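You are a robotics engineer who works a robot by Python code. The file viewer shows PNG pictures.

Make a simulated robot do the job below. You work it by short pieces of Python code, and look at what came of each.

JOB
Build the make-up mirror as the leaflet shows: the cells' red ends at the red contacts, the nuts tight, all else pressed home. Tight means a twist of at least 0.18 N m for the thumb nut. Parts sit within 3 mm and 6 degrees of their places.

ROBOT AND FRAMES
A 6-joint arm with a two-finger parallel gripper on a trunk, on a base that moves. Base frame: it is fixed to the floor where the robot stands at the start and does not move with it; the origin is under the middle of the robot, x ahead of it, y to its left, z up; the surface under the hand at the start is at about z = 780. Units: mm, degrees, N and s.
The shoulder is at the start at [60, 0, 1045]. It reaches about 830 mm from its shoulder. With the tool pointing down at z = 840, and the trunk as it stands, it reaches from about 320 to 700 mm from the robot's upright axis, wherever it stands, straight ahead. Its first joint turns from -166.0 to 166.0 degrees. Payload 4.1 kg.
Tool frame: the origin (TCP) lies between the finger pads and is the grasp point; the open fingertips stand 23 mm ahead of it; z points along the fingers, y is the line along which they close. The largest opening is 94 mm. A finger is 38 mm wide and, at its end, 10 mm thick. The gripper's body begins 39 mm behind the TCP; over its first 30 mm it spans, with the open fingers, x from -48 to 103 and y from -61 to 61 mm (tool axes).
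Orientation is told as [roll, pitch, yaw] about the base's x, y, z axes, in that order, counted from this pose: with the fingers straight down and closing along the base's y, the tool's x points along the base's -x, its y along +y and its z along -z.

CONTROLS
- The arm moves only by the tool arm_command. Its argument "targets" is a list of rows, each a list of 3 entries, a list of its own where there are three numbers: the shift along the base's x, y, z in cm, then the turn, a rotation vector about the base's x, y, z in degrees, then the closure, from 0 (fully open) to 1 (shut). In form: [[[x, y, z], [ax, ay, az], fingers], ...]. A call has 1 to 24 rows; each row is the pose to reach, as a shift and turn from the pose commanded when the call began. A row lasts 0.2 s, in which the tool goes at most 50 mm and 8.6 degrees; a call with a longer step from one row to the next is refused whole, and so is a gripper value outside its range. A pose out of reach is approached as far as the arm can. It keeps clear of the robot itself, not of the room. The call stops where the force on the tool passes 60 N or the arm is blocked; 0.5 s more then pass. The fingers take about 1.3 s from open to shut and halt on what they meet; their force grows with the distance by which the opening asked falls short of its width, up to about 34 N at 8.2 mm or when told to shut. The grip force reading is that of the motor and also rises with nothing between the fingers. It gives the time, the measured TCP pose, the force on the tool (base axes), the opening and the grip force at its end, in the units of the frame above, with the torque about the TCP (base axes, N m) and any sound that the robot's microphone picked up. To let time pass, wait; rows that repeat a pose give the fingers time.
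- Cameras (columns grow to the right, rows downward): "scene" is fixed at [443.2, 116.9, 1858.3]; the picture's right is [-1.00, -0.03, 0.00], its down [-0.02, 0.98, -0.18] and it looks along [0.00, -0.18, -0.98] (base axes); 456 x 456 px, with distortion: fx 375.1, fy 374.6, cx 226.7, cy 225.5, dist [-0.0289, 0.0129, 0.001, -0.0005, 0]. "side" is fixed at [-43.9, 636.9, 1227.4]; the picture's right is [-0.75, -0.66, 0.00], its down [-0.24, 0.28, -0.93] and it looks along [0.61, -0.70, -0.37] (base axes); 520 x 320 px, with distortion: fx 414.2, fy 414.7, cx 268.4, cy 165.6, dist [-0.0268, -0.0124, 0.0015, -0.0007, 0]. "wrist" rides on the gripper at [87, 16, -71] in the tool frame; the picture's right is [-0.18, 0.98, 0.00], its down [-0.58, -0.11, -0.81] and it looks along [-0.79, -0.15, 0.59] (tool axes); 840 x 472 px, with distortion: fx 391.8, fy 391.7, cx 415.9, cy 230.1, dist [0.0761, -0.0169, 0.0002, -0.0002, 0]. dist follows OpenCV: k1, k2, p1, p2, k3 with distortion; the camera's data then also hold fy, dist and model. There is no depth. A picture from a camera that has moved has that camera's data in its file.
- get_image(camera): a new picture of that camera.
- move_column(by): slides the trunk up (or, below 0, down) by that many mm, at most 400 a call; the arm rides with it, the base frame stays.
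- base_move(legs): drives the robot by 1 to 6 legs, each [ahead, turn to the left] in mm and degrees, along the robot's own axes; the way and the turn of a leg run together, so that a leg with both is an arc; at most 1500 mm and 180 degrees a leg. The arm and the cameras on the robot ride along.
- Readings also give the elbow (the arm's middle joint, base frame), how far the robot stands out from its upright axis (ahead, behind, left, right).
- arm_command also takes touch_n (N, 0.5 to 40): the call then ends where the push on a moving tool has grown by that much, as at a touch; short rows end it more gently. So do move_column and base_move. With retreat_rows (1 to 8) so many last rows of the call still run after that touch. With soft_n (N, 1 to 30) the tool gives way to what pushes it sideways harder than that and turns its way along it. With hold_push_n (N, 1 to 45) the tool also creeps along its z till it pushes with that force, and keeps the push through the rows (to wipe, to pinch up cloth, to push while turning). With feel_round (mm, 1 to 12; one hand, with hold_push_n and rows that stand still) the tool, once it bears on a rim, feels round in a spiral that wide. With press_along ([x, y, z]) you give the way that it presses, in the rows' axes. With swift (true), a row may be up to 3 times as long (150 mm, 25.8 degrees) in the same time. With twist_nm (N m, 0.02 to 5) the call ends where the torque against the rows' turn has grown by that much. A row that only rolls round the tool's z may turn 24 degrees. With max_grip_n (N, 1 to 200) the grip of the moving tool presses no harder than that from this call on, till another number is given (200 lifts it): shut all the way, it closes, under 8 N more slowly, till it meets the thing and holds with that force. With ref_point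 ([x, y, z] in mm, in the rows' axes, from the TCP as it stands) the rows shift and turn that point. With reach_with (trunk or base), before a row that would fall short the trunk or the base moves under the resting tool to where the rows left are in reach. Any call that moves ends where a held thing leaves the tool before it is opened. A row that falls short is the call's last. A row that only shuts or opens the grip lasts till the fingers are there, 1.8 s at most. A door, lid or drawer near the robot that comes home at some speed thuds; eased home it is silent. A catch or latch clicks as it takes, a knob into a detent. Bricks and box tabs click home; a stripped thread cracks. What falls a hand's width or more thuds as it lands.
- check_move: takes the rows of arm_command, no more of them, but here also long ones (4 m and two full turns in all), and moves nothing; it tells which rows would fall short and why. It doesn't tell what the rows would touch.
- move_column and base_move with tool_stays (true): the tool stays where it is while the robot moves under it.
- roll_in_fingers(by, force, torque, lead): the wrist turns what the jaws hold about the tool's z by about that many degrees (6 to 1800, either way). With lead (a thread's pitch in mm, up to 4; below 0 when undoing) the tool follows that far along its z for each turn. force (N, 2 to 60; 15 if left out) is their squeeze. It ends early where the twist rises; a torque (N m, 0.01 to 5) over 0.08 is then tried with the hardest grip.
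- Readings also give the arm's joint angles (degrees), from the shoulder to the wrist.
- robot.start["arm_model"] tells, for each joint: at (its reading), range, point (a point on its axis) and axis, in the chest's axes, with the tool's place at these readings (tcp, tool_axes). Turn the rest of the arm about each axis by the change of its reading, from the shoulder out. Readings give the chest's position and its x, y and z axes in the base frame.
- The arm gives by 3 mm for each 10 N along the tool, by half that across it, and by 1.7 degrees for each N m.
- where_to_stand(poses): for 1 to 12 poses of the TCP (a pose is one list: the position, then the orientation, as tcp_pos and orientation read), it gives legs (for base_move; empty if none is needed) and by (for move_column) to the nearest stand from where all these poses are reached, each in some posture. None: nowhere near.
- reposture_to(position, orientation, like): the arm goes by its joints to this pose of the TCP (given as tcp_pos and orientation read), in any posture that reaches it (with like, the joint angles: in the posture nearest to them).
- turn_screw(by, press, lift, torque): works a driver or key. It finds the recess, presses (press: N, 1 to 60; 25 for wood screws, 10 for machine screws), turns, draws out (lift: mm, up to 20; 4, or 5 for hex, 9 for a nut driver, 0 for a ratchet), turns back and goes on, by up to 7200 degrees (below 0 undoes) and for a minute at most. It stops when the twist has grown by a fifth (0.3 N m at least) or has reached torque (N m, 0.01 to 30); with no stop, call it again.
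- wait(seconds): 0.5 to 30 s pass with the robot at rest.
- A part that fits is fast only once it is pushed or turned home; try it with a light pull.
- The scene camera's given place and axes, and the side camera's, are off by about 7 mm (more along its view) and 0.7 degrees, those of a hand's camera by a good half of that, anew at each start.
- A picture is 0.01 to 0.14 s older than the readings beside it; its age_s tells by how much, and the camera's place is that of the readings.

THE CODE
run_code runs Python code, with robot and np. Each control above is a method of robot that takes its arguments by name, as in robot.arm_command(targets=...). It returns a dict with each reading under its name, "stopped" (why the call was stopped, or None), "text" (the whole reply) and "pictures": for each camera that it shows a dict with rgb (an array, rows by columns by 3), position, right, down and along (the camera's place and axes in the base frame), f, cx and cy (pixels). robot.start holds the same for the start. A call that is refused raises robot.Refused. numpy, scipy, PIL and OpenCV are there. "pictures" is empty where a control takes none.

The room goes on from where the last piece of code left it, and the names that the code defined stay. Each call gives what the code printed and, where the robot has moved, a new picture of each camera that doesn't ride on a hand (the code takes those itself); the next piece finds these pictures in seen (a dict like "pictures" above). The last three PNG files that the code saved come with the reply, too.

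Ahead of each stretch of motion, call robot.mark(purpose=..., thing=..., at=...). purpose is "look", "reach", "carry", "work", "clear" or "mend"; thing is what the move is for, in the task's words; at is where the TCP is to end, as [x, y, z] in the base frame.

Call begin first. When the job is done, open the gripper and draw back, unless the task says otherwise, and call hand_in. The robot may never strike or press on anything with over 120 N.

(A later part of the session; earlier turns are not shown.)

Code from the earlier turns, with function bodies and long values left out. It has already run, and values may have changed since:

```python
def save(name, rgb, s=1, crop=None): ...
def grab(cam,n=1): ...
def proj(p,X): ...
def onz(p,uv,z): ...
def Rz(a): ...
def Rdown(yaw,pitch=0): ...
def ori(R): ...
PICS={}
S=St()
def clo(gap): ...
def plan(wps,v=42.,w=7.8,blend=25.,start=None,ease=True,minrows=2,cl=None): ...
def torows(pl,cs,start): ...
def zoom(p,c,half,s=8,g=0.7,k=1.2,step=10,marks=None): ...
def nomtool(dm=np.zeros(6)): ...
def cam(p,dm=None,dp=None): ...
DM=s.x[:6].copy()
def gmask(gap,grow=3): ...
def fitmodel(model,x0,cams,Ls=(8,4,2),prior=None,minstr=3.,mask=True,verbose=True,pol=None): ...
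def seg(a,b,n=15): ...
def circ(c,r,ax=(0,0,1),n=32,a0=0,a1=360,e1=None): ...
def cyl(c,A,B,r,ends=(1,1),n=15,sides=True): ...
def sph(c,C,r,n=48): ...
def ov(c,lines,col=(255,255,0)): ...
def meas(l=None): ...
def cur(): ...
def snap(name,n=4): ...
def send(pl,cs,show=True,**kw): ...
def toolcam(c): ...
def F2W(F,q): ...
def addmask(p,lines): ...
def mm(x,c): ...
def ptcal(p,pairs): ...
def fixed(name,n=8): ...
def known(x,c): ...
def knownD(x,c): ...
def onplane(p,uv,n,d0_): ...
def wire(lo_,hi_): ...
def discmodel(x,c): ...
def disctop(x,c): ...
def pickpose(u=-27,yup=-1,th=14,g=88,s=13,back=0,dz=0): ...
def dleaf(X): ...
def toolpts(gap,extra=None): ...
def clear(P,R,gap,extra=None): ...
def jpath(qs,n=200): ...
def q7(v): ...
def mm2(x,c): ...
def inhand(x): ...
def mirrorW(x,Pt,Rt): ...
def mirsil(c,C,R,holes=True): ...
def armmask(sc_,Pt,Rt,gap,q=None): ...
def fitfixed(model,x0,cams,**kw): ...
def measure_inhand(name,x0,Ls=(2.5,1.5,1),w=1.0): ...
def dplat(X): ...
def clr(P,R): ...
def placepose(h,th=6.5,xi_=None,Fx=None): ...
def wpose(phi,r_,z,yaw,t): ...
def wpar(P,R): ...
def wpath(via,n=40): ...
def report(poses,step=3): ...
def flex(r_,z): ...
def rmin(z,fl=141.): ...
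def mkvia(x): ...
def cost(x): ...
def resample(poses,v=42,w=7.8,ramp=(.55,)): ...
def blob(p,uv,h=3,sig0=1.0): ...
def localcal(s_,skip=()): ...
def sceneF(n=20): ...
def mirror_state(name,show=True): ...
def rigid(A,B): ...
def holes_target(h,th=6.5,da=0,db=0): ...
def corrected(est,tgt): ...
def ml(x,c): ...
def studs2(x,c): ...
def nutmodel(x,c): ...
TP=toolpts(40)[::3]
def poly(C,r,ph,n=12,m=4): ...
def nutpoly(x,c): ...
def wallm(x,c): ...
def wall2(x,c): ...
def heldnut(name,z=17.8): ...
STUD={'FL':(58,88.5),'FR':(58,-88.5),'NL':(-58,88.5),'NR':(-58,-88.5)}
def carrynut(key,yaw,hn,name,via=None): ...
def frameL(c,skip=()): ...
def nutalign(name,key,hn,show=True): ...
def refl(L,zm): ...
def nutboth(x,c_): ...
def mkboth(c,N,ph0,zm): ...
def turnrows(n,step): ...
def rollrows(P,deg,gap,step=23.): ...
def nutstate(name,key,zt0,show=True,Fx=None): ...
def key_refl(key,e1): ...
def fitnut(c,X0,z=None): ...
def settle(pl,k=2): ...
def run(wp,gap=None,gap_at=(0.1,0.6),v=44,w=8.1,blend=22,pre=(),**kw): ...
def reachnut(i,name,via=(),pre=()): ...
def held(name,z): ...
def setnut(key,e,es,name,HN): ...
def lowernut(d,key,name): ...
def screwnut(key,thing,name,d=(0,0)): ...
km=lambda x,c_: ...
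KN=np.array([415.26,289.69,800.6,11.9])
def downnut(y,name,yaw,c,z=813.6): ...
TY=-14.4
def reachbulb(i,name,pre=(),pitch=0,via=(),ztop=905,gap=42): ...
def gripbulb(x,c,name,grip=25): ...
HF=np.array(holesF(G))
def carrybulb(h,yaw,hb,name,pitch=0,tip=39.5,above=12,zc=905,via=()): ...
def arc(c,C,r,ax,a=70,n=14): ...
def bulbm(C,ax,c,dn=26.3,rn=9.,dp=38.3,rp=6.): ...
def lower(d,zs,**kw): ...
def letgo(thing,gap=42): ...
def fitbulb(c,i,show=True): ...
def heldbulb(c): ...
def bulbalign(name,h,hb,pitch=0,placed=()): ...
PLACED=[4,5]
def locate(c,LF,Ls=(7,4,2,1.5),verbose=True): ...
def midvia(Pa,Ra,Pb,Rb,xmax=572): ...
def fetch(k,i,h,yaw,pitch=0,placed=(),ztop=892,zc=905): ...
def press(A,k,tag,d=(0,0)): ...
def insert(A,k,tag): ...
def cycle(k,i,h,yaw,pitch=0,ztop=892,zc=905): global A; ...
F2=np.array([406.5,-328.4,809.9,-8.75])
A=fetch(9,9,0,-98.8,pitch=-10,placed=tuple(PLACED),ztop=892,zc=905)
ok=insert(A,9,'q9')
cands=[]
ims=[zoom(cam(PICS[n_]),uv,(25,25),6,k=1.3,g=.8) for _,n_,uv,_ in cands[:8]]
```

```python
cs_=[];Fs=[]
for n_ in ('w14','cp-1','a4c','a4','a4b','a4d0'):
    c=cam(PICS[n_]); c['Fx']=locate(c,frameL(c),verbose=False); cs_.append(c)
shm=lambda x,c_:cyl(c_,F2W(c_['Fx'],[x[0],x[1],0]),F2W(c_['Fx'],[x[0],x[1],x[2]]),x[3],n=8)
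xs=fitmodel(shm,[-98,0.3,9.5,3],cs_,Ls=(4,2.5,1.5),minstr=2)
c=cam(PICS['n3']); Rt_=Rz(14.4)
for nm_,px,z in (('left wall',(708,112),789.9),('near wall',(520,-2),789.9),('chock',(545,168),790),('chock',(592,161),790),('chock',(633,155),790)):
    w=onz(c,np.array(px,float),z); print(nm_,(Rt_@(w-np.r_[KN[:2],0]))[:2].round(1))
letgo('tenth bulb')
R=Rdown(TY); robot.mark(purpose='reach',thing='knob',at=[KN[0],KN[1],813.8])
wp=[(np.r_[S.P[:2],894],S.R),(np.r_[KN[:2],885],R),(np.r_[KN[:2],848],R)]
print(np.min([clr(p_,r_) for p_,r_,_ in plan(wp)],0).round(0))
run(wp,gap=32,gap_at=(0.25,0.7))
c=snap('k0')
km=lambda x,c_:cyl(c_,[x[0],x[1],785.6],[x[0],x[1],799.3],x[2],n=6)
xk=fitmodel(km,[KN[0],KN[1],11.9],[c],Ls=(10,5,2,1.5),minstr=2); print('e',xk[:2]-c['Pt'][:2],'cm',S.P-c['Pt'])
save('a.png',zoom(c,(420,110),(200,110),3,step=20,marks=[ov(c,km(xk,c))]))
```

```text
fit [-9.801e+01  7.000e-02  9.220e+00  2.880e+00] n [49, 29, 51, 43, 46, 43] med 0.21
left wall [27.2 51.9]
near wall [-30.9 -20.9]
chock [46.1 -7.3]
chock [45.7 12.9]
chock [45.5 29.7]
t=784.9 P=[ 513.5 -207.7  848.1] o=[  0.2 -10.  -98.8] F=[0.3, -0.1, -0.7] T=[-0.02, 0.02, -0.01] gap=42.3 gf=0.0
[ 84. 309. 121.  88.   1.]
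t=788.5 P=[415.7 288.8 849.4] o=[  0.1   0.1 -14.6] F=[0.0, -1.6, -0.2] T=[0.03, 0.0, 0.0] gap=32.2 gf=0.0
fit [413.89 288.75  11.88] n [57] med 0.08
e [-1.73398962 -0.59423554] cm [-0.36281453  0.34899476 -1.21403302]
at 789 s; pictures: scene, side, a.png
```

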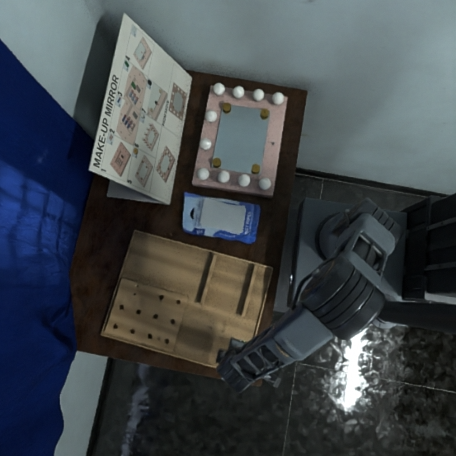

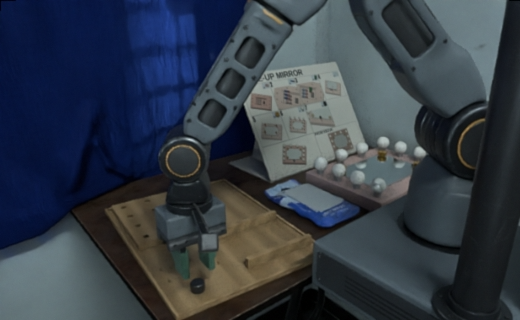

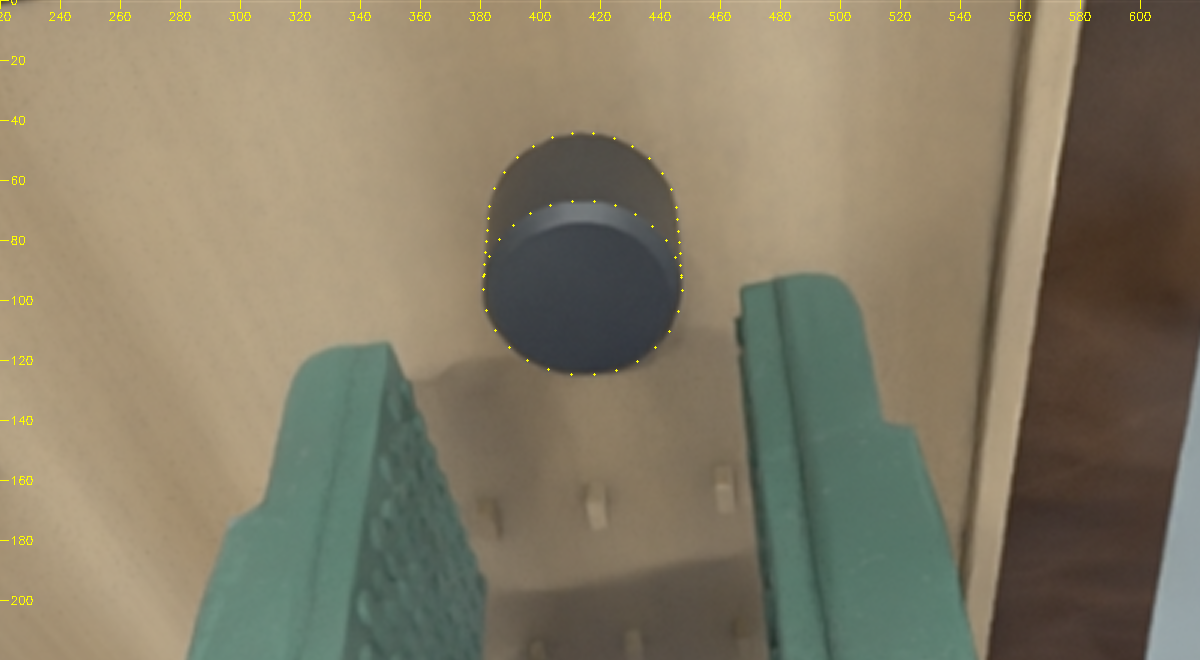

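```python
T=np.r_[S.P[:2]+[-1.55,-0.75],812.8]
send([(np.r_[T[:2],z],S.R,0) for z in (839,825,815.3,812.8,812.8)],[S.c]*4+[1.0],max_grip_n=200)
c=snap('k1'); t=toolcam(c); t['mask']=gmask(c['gap'],1)
zb0=c['Pt'][2]-785.6
kt=lambda x,c_:cyl(c_,[x[0],x[1],x[2]],[x[0],x[1],x[2]-13.7],11.9,n=6)
HK=fitmodel(kt,[0,0,zb0],[t],Ls=(8,4,2,1.5),minstr=1.5); print('bottom at',zb0)
HK2=fitmodel(lambda x,c_:kt([x[0],x[1],zb0],c_),HK[:2],[t],Ls=(3,1.5),minstr=1.5)
save('a.png',zoom(t,(418,150),(110,90),5,marks=[ov(t,kt(HK,t))]))
```

```text
t=790.4 P=[413.2 288.2 813. ] o=[  0.1   0.1 -14.6] F=[0.3, 0.4, -0.2] T=[-0.01, 0.01, -0.04] gap=22.5 gf=34.0
fit [-0.84  0.21 27.12] n [31] med 0.08
bottom at 27.63474328393397
fit [-1.25  0.11] n [25] med 0.10
at 790 s; pictures: scene, side, a.png
```

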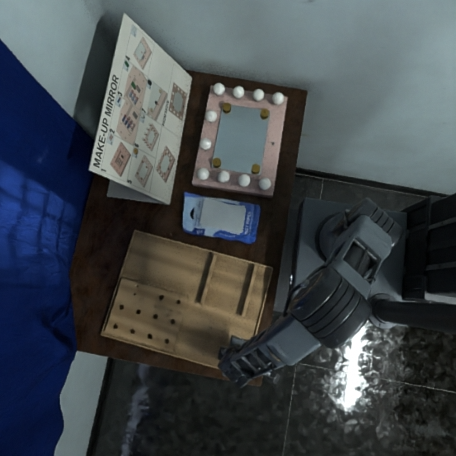

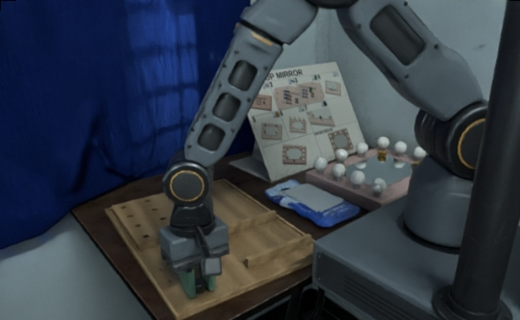

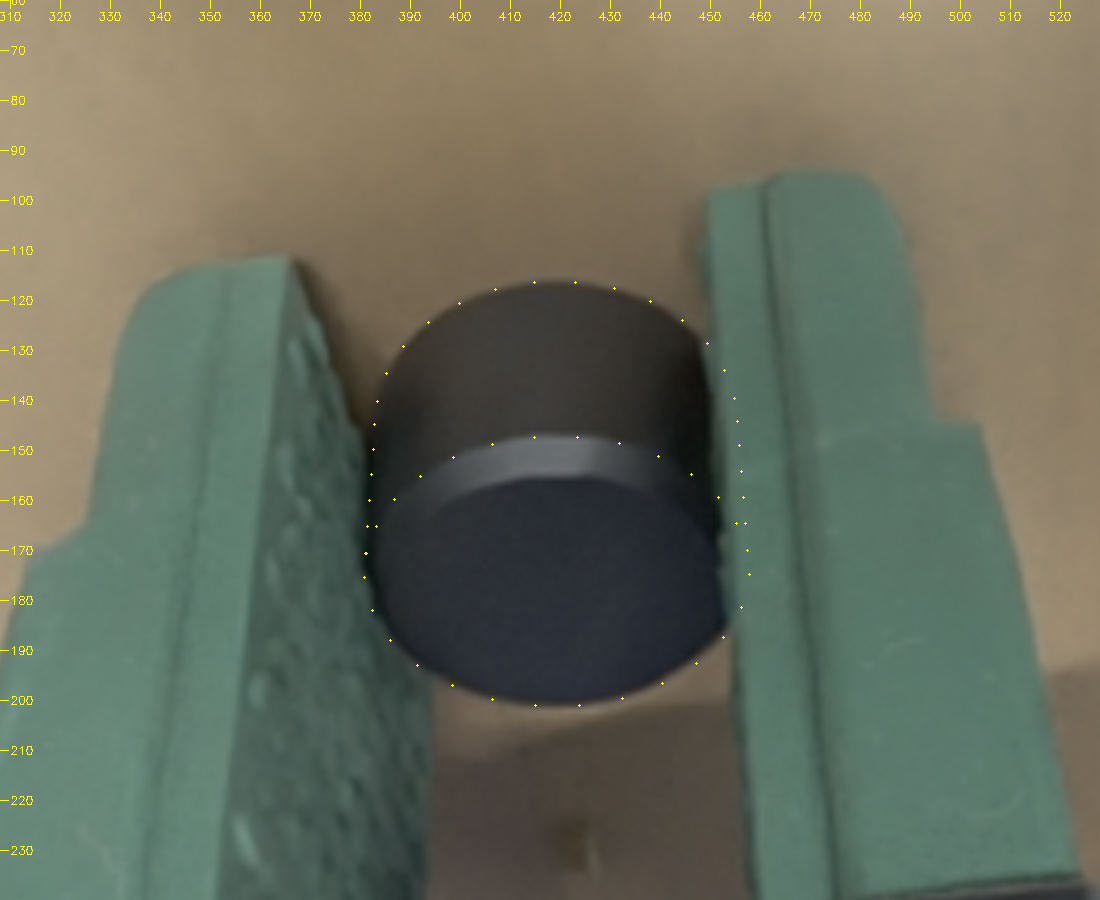

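```python
HKk=np.array([-1.05,0.15,27.4]); R=Rdown(-8.8); SHF=np.array([-98.0,0.05,0])
F2=np.array([406.5,-328.3,809.8,-8.74])
T=F2W(F2,SHF)+[0,0,23]-R@HKk
robot.mark(purpose='carry',thing='knob',at=[float(T[0]),float(T[1]),837.5])
P0,Ra=cur()
wp=[(P0+[0,0,55],Ra),(np.array([470,40,900.]),R),(np.array([432,-150,905.]),R),(np.r_[T[:2],900],R),(T+[0,0,10],R)]
pl=plan(wp,v=44,blend=24)+[(T+[0,0,3.5],R,1),(T,R,1)]
PB=[F2W(F2,[q[0],q[1],26.5]) for q in HF]
dense=plan(wp,v=6,blend=24)
print(len(pl),np.min([clr(p_,r_) for p_,r_,_ in dense],0).round(0),'to bulbs',min(np.linalg.norm((TP@r_.T+p_)[:,None]-np.array(PB)[None],axis=2).min() for p_,r_,_ in dense)-17.3)
t_=robot.check_move(targets=torows(pl[-24:],[1.0]*len(pl[-24:]),cur()))['text']; print(t_)
if 'every row' in t_ and len(pl)<=24:
    send(pl,[1.0]*len(pl))
    c=snap('k2'); t=toolcam(c); addmask(PICS['k2'],[circ(HKk,12.2),circ(HKk-[0,0,15],12.2)]); c=cam(PICS['k2'])
    save('a.png',zoom(c,(420,120),(80,90),5,k=1.3,g=.8)); save('b.png',zoom(c,(420,236),(419,235),1,step=50))
```

```text
20 [185. 164.  76.  92. -31.] to bulbs 26.3314491089882
every row is in reach
t=794.7 P=[ 308.5 -315.2  859.5] o=[ 0.1 -0.  -8.9] F=[0.2, 1.2, 0.9] T=[0.0, -0.02, -0.01] gap=22.5 gf=34.0
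at 795 s; pictures: scene, side, a.png, b.png
```

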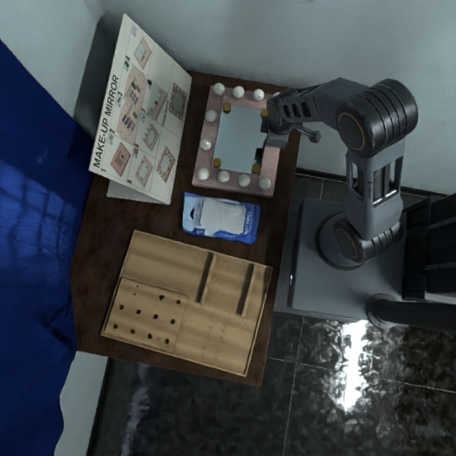

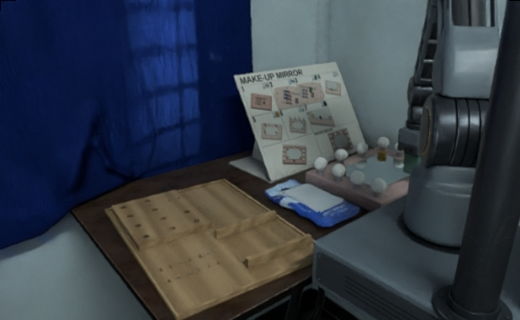

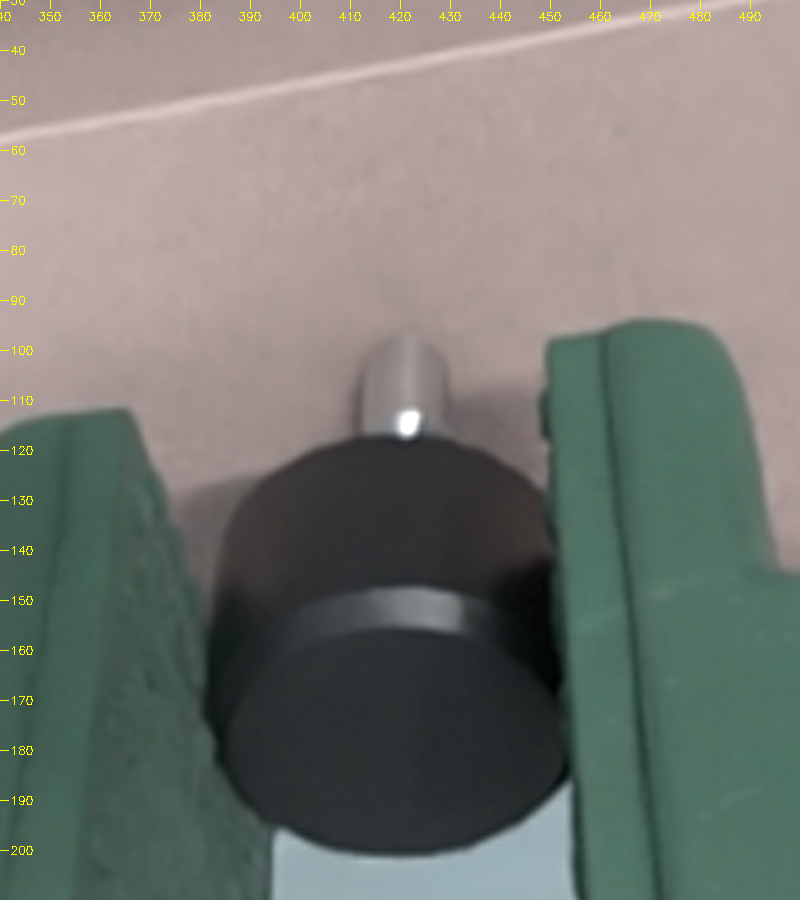

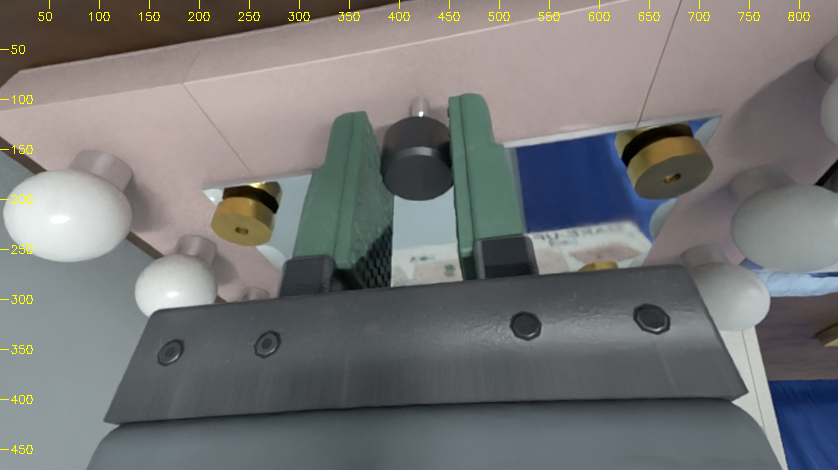

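```python
c=cam(PICS['k2']); t=toolcam(c); t['mask']=gmask(c['gap'],1)
HK=fitmodel(kt,HKk,[t],Ls=(4,2,1.5),minstr=1.5,prior=lambda x:[(x[2]-27.4)*2])
def fm(x,c_):
    L=[F2W(x[:4],l) for l in [seg([-120,-150,0],[-120,150,0],60),seg([-110,-160,0],[-40,-160,0],12)]]
    for j in (7,6,3,2): L+=sph(c_,F2W(x[:4],[HF[j][0],HF[j][1],26.5]),17.2)
    return L
Fx=fitmodel(fm,F2,[c],Ls=(6,3,2),minstr=2,prior=lambda x:[(x[2]-809.8)*1.5])
sm_=lambda x,c_:cyl(c_,[x[0],x[1],Fx[2]],[x[0],x[1],Fx[2]+9.2],2.9,ends=(1,0),n=12)
c2=cam(PICS['k2']); t_=nomtool(DM); mk=np.zeros((472,840),np.uint8); mk[116:,:]=1; c2['mask']=mk
xs=fitmodel(sm_,F2W(Fx,SHF)[:2],[c2],Ls=(4,2.5,1.5),minstr=.8)
K=c['Pt']+c['Rt']@HK; print('frame says',(F2W(Fx,SHF)-K).round(2),'shaft says',(xs-K[:2]).round(2),'cm',(S.P-c['Pt']).round(2))
save('a.png',zoom(c,(420,110),(30,25),14,k=1.1,g=1,marks=[ov(c,sm_(xs,c)),ov(c,sm_(F2W(Fx,SHF),c),(255,0,0))])); save('b.png',zoom(c,(420,170),(419,169),2,step=50,marks=[ov(c,fm(Fx,c))]))
```

```text
fit [-1.19  0.16 27.36] n [35] med 0.11
fit [ 406.47 -329.47  809.61   -8.66] n [115] med 0.18
fit [ 309.82 -314.36] n [20] med 0.18
frame says [  0.04   0.26 -22.82] shaft says [0.26 0.56] cm [0.24 1.58 0.4 ]
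at 795 s; pictures: a.png, b.png
```

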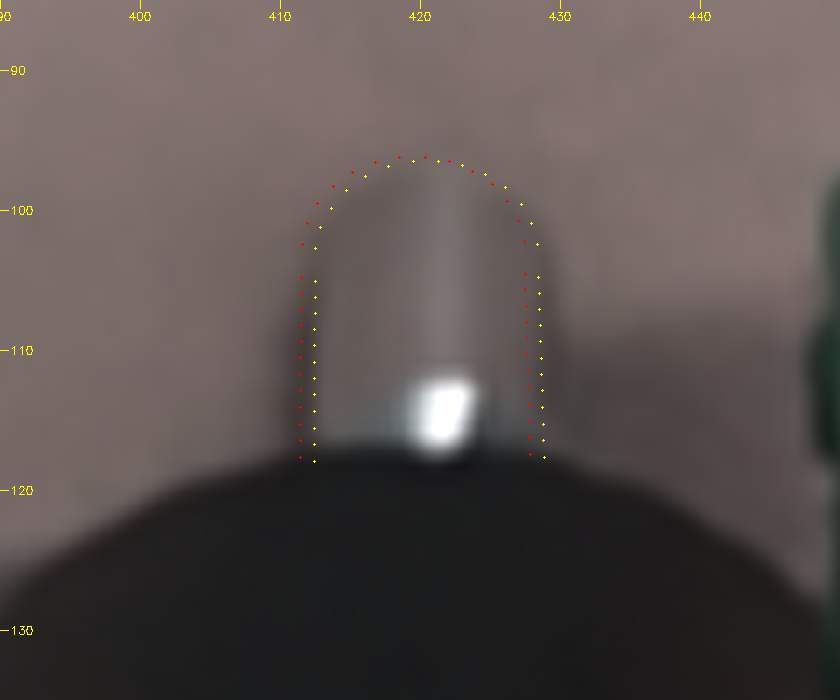

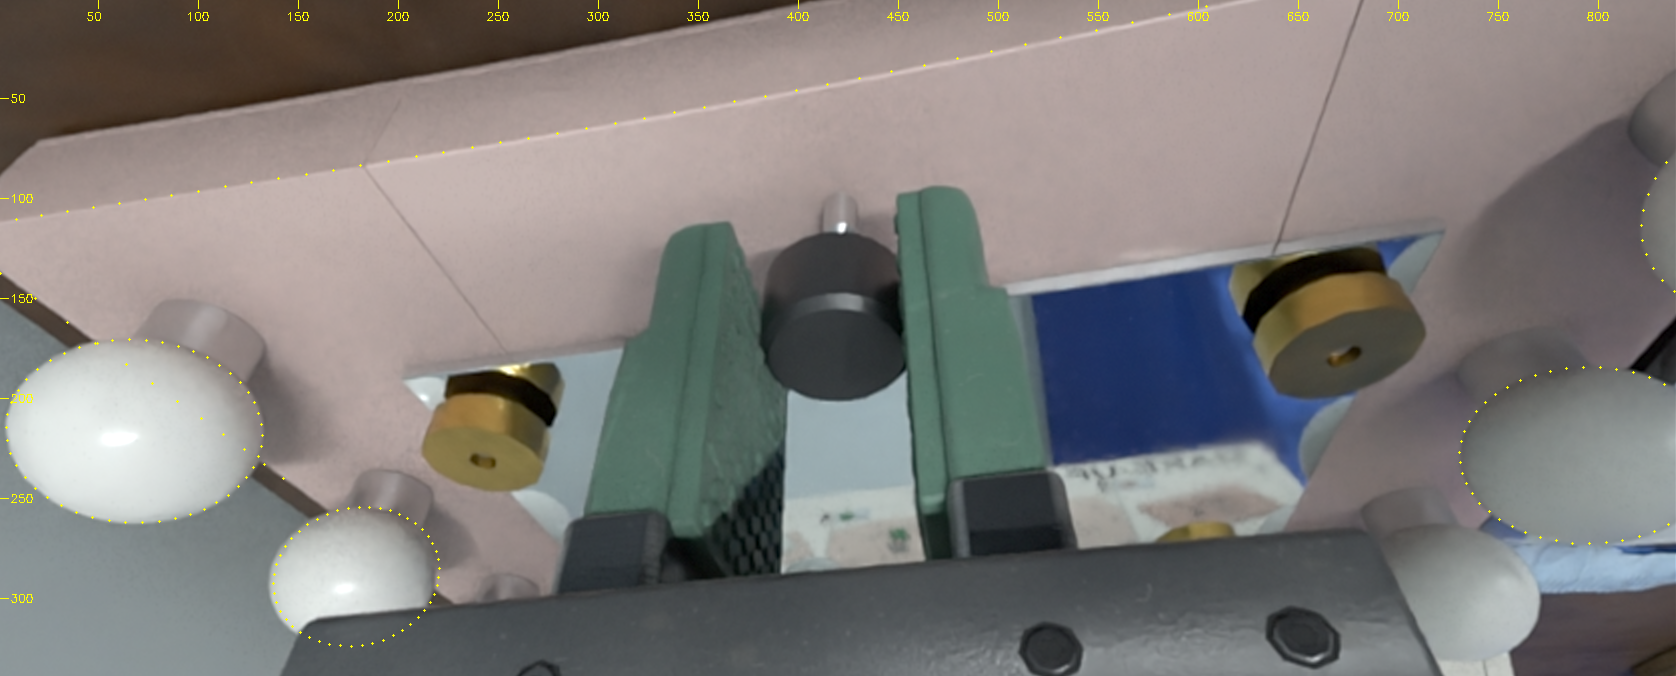

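```python
r=lower([0.05,-0.15],[4,8,11,12.8,14.5,16.2,17.9,19.6,21.3,23],touch_n=4)
c=snap('k3'); print('knob bottom over frame',(c['Pt']+c['Rt']@HK)[2]-Fx[2], S.P-c['Pt'])
save('a.png',zoom(c,(420,130),(80,80),5,k=1.3,g=.8))
```

```text
t=796.5 P=[ 308.1 -314.8  846.8] o=[ 0.1 -0.  -9. ] F=[-1.1, 1.1, 0.4] T=[0.03, 0.04, 0.01] gap=22.5 gf=34.1
   >> ["stopped in row 7: the force on the tool changed by as much as was asked; the commanded pose now lies on the row's line, as far along as the tool got"]
knob bottom over frame 9.882638193745493 [ 0.50945709  1.0923739  -0.03098403]
at 797 s; pictures: scene, side, a.png
```

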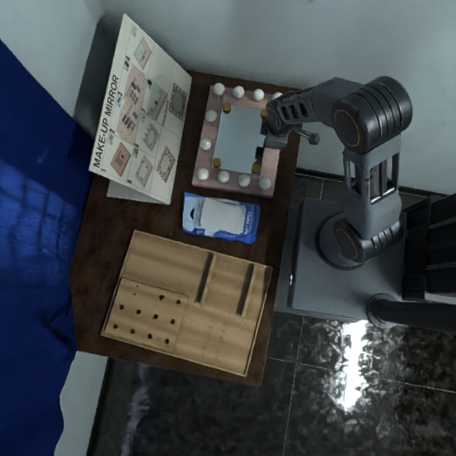

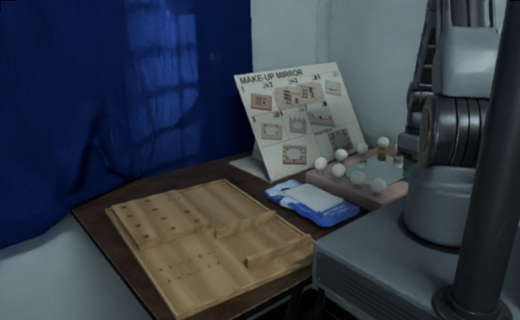

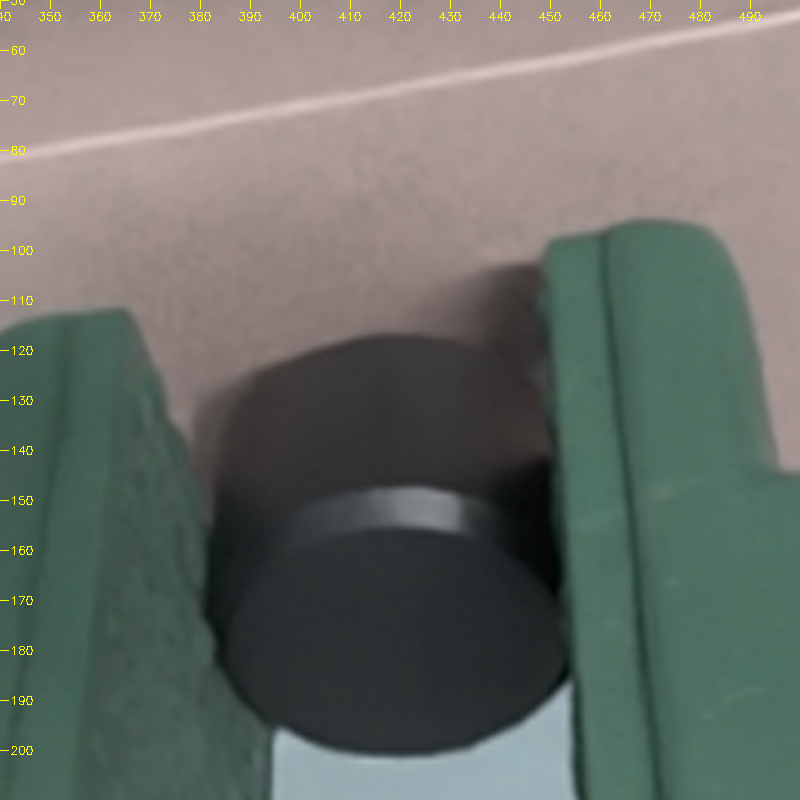

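```python
c=cam(PICS['k3']); addmask(PICS['k3'],[circ(HKk,12.2),circ(HKk-[0,0,15],12.2)]); c=cam(PICS['k3']); t=toolcam(c); t['mask']=gmask(c['gap'],1)
HK3=fitmodel(kt,HKk,[t],Ls=(4,2,1.5),minstr=1.5,prior=lambda x:[(x[2]-27.4)*2])
for w_ in (1.5,0.01):
    Fy=fitmodel(fm,Fx,[c],Ls=(5,3,2),minstr=2,prior=lambda x:[(x[2]-809.8)*w_])
    K=c['Pt']+c['Rt']@HK3; print('frame says',(F2W(Fy,SHF)-K).round(2))
# the knob's own fit with a free height
print(fitmodel(kt,HKk,[t],Ls=(4,2,1.5),minstr=1.5))
def kt2(x,c_):
    return cyl(c_,[x[0],x[1],x[2]],[x[0],x[1],x[2]-x[3]],x[4],n=6)
for n_ in ('k0','n3'):
    c0_=cam(PICS[n_]); 
    print(fitmodel(lambda x,c_:cyl(c_,[x[0],x[1],x[2]],[x[0],x[1],x[2]+x[3]],x[4],n=6),[414.5,289.2,785.6,13.7,11.9],[c0_],Ls=(6,3,1.5),minstr=1.5,prior=lambda x:[(x[2]-785.6)*3],verbose=False).round(2))
save('b.png',zoom(c,(420,170),(419,169),2,step=50,marks=[ov(c,fm(Fy,c))]))
```

```text
fit [-1.14  0.16 27.35] n [27] med 0.21
fit [ 406.54 -329.79  809.42   -8.68] n [101] med 0.19
frame says [  0.38  -0.39 -10.1 ]
fit [ 406.58 -329.74  809.37   -8.68] n [105] med 0.23
frame says [  0.42  -0.35 -10.14]
fit [-1.19  0.15 27.41] n [26] med 0.18
[-1.18750651  0.15066659 27.41027294]
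[413.89 288.73 785.6   13.68  11.89]
[415.25 289.69 785.6   13.75  11.89]
at 797 s; pictures: b.png
```

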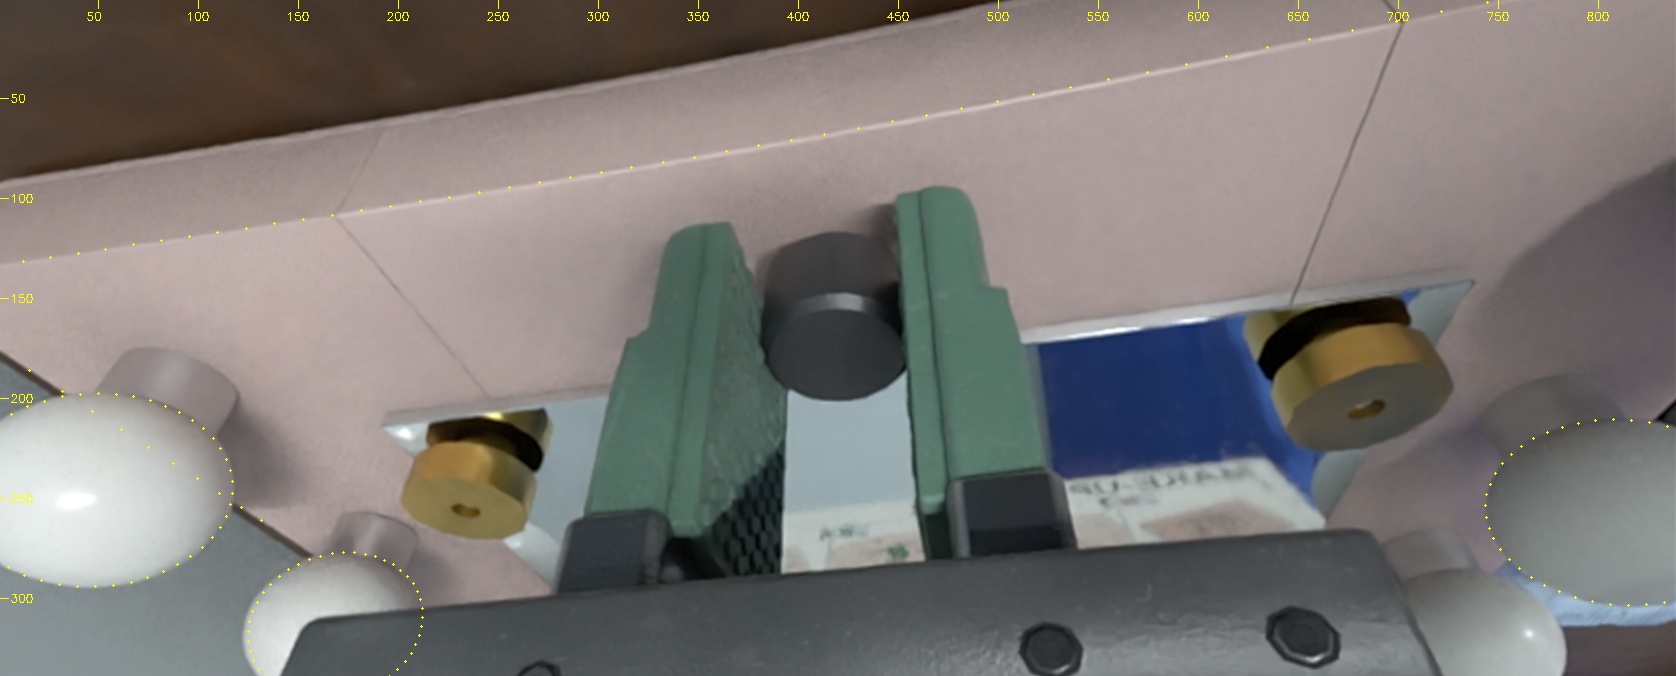

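```python
robot.mark(purpose='work',thing='knob',at=[float(S.P[0]),float(S.P[1]),837.5])
r=lower([0.2,-0.4],np.linspace(0,15,12)[1:],touch_n=16)
c=snap('k4'); t=toolcam(c); t['mask']=gmask(c['gap'],1)
HK4=fitmodel(kt,HKk,[t],Ls=(4,2,1.5),minstr=1.5)
print('knob bottom over frame',(c['Pt']+c['Rt']@HK4)[2]-809.5, S.P-c['Pt'])
save('a.png',zoom(c,(420,130),(80,80),5,k=1.3,g=.8))
```

```text
t=799.5 P=[ 307.7 -314.2  838.6] o=[ 0.2  0.1 -9. ] F=[-2.7, 2.1, 1.1] T=[0.03, 0.07, 0.01] gap=22.5 gf=33.7
   >> ['heard: snap', "stopped in row 11: the force on the tool changed by as much as was asked; the commanded pose now lies on the row's line, as far along as the tool got"]
fit [-0.26  0.33 26.25] n [24] med 0.12
knob bottom over frame 2.89805866274196 [ 1.09595534e+00  1.51925968e-01 -6.12311470e-04]
at 799 s; pictures: scene, side, a.png
```

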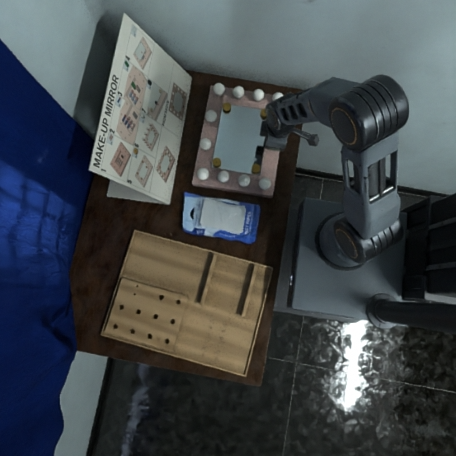

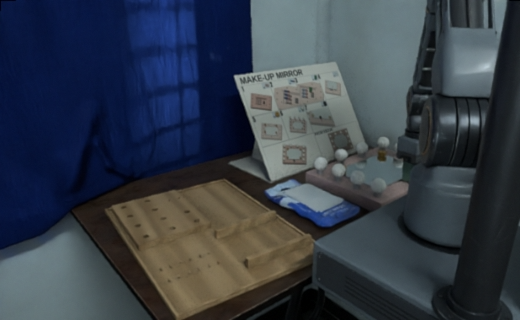

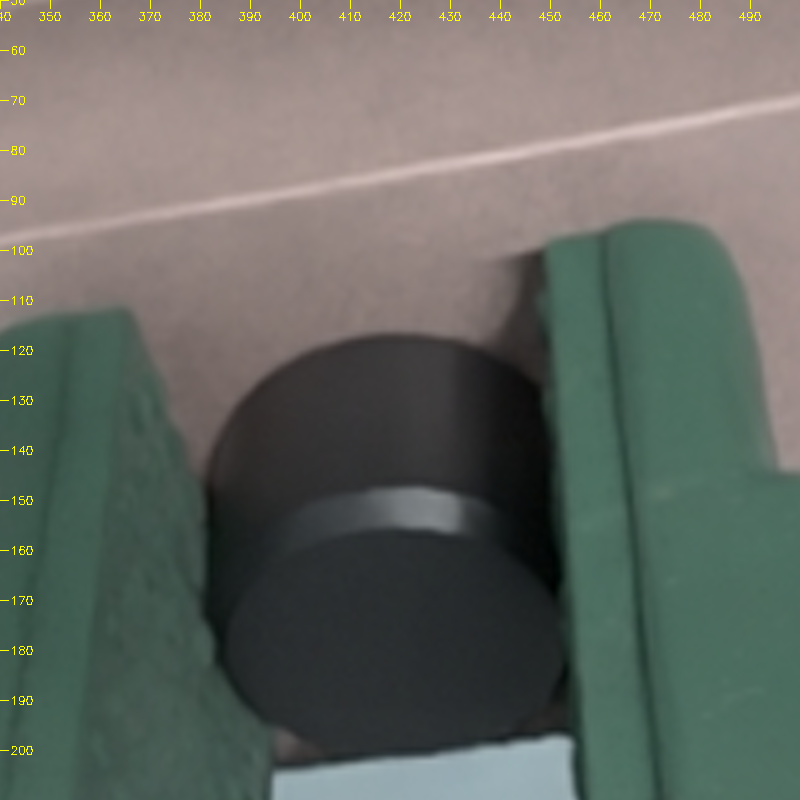

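```python
Pm=meas()[0]; P1=np.r_[(S.P[:2]+Pm[:2])/2,Pm[2]]; Pend=np.r_[P1[:2],965]
print(robot.check_move(targets=torows([(Pend,S.R,0)],[0.0],cur()))['text'])
robot.mark(purpose='clear',thing='knob',at=[float(v) for v in Pend])
send([(S.P,S.R,0)],[clo(34)])
run([(Pend,S.R)],gap=94,gap_at=(0.15,0.8))
c=snap('fin')
save('a.png',zoom(c,(420,170),(419,169),2,step=50))
save('b.png',grab('scene',4)['rgb'],6,(170,65,320,215))
save('c.png',grab('side',4)['rgb'],6,(280,110,440,220))
```

```text
every row is in reach
t=800.2 P=[ 309.2 -315.   838.7] o=[ 0.2  0.1 -9. ] F=[-0.2, -0.8, -0.5] T=[-0.02, -0.01, -0.03] gap=33.5 gf=0.0
   >> ['mean force: [-1.36, 1.16, 0.14]']
t=801.7 P=[ 308.5 -316.1  963.4] o=[ 0. -0. -9.] F=[0.0, 0.6, -0.1] T=[0.02, -0.01, 0.03] gap=93.7 gf=0.0
at 802 s; pictures: scene, side, a.png, b.png, c.png
```

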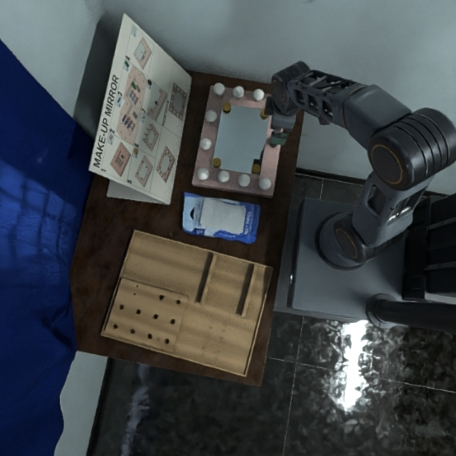

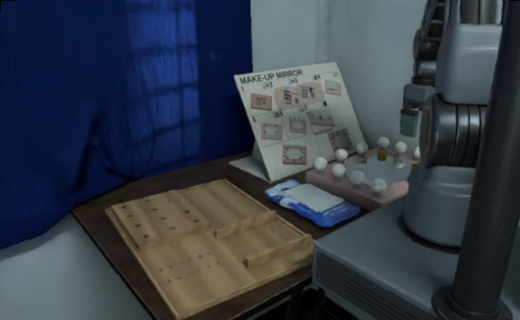

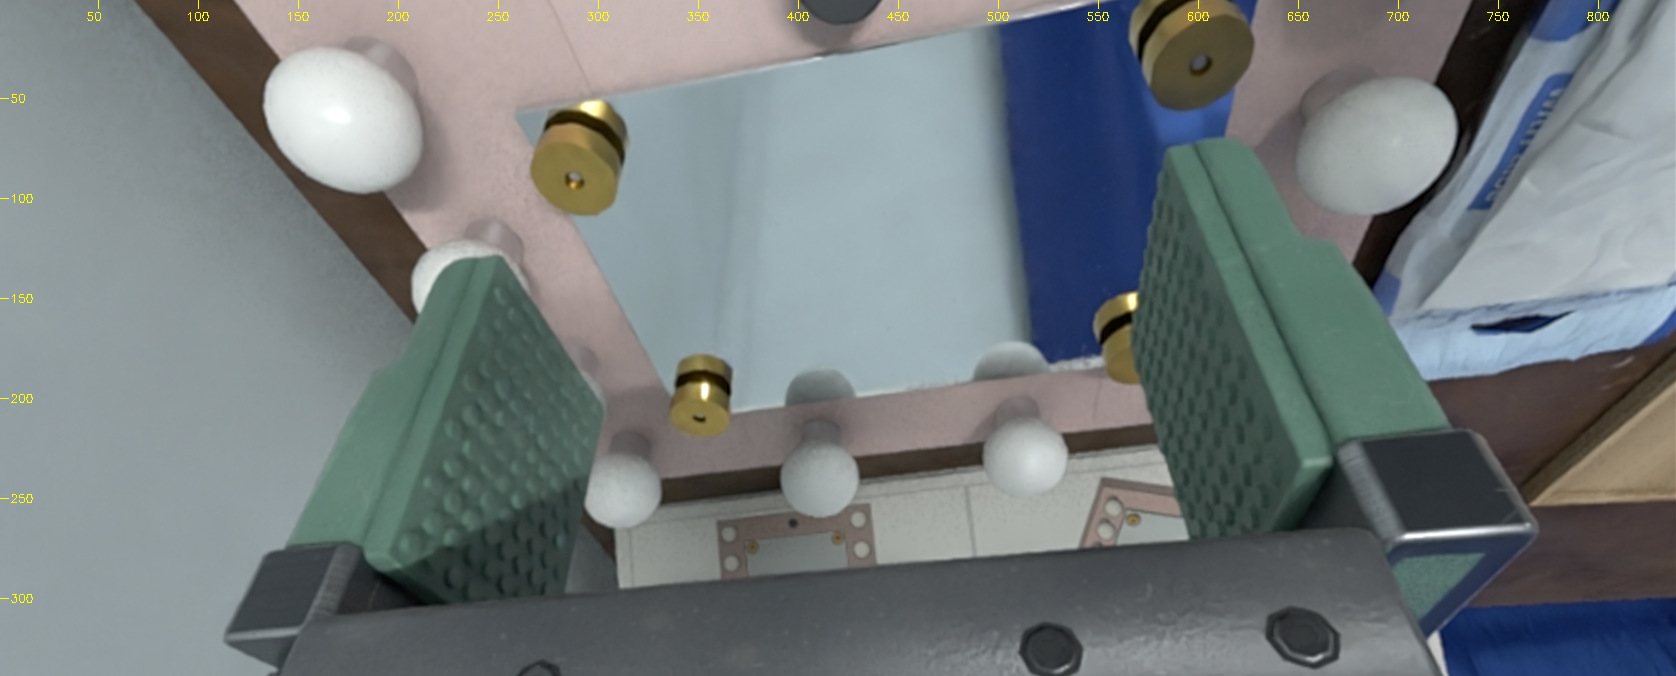

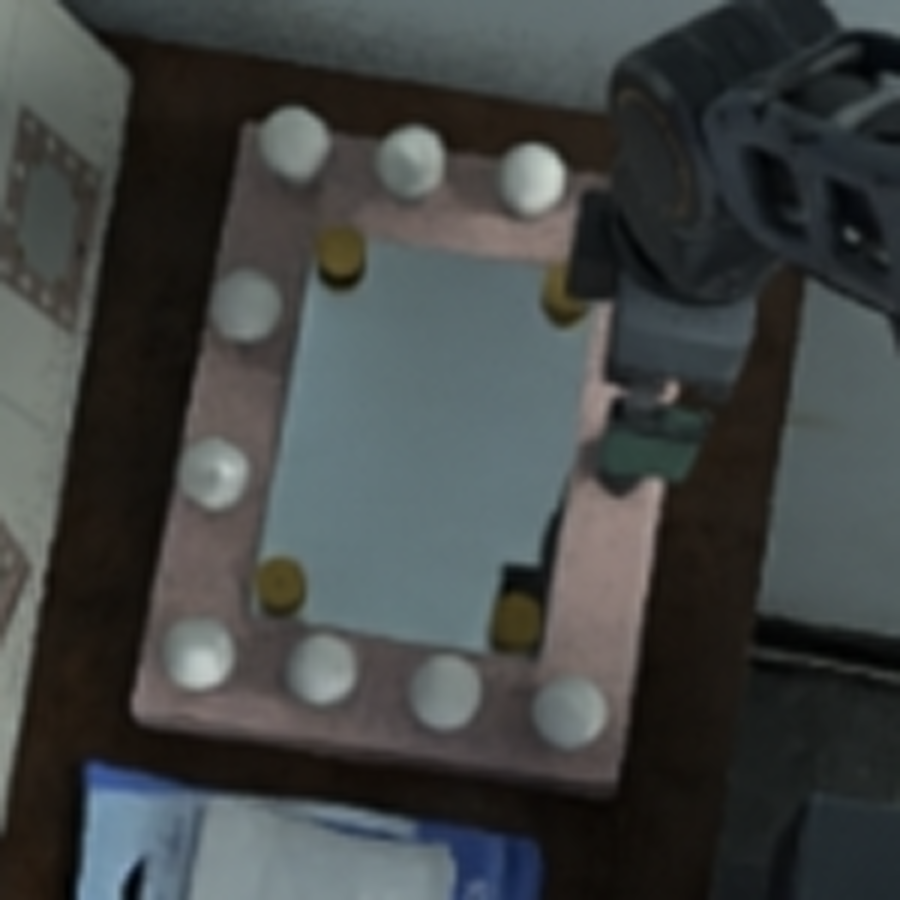

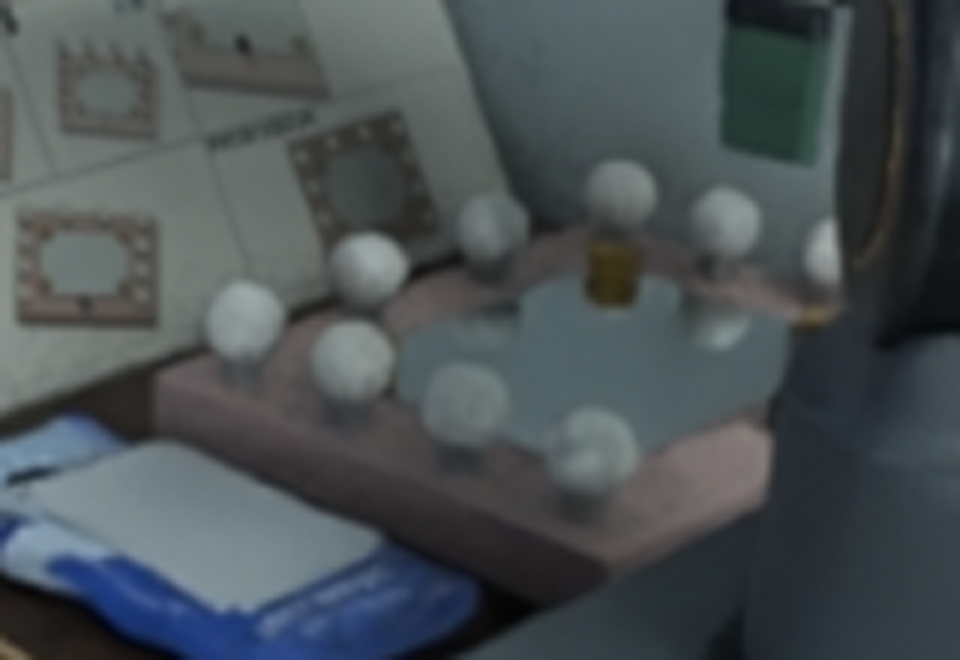

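```python
c=cam(PICS['fin'])
def allm(x,c_):
    L=[]
    for j in (7,3,4,9,8): L+=sph(c_,F2W(x,[HF[j][0],HF[j][1],26.5]),17.2)
    for k_ in ('NR','NL','FR'): L+=[circ(F2W(x,[*STUD[k_],16.5]),12.7,n=30)]
    return L
Fz=fitmodel(allm,F2,[c],Ls=(5,3,2),minstr=2)
for j in (7,3,4,9,8):
    x=fitmodel(lambda x,c_:sph(c_,F2W(Fz,[HF[j][0],HF[j][1],x[0]]),17.2),[26.5],[c],Ls=(4,2),minstr=2,verbose=False); print('bulb',j,'centre height %.1f'%x[0],fitmodel.n)
x=fitmodel(lambda x,c_:[circ(F2W(Fz,[-98,0,x[0]+13.7]),11.9,n=60)],[1.5],[c],Ls=(4,2),minstr=2,verbose=False); print('knob bottom height',x,fitmodel.n)
save('a.png',zoom(c,(420,140),(330,140),2,step=50,marks=[ov(c,allm(Fz,c)+[circ(F2W(Fz,[-98,0,x[0]+13.7]),11.9,n=60)])]))
s0=robot.start['pictures']['scene']['rgb']; s1=grab('scene',2)['rgb']
save('b.png',np.hstack([np.asarray(s0)[:400,60:330],np.asarray(s1)[:400,60:330]]).astype(np.uint8),2)
```

```text
fit [ 406.79 -329.1   809.69   -8.81] n [176] med 0.22
bulb 7 centre height 26.5 [37]
bulb 3 centre height 26.5 [0]
bulb 4 centre height 26.3 [25]
bulb 9 centre height 26.2 [33]
bulb 8 centre height 26.5 [26]
knob bottom height [0.72104373] [17]
at 802 s; pictures: a.png, b.png
```

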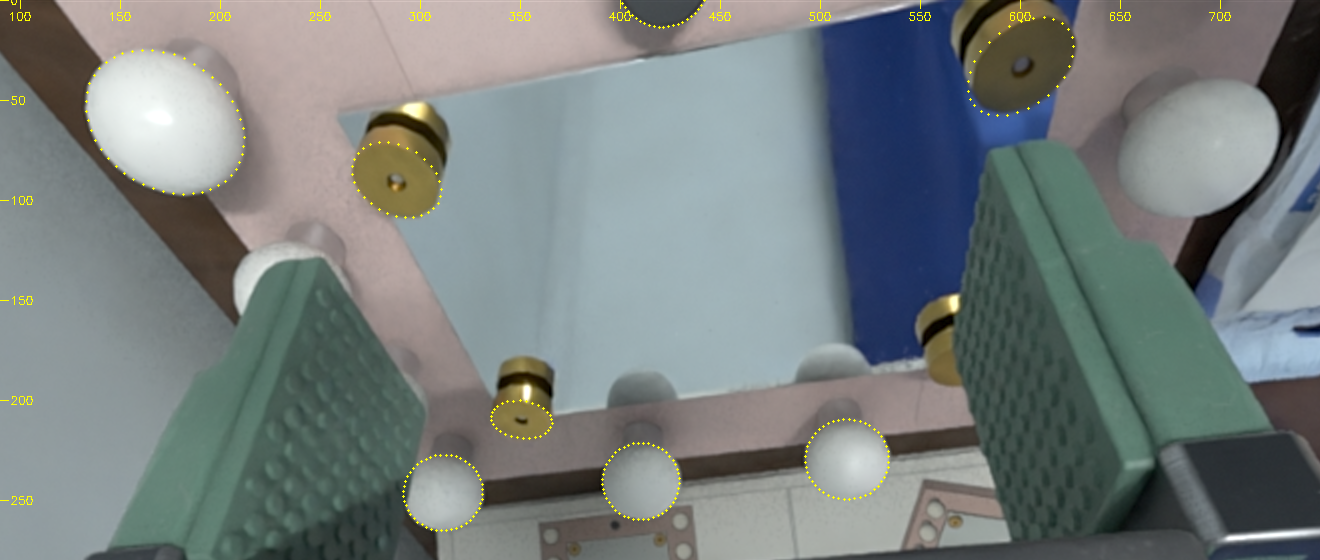

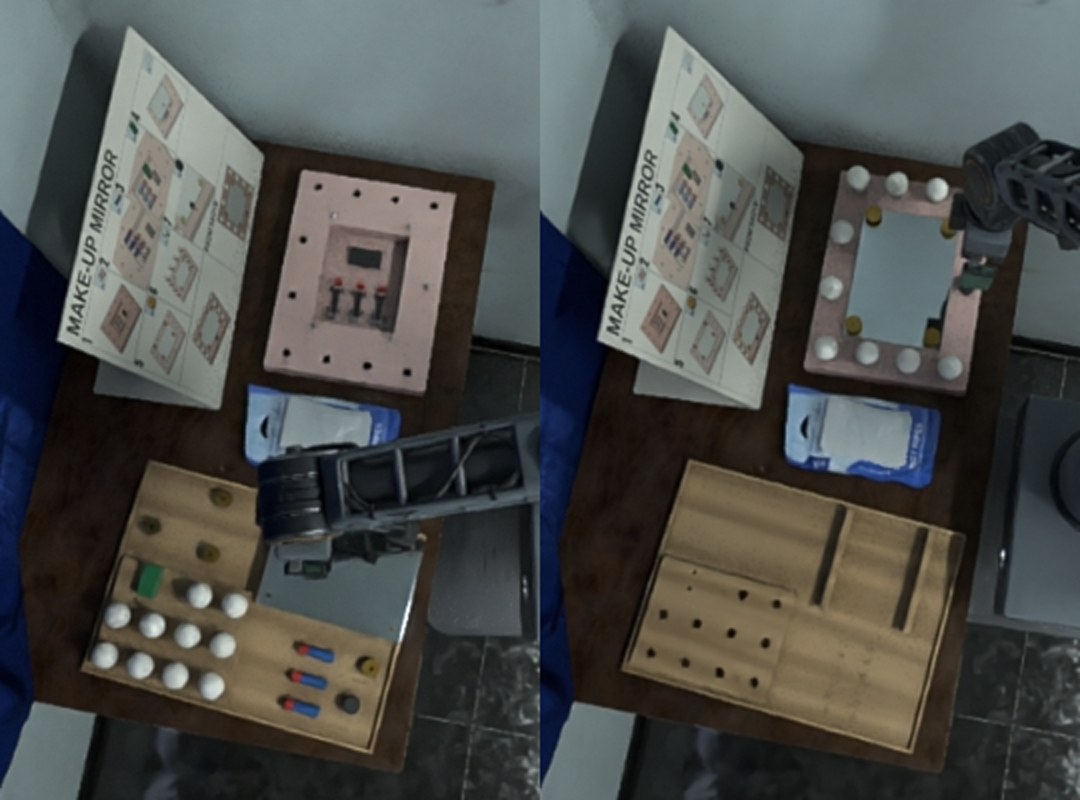

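Request:
hand_in()

```text
Handed in.
```

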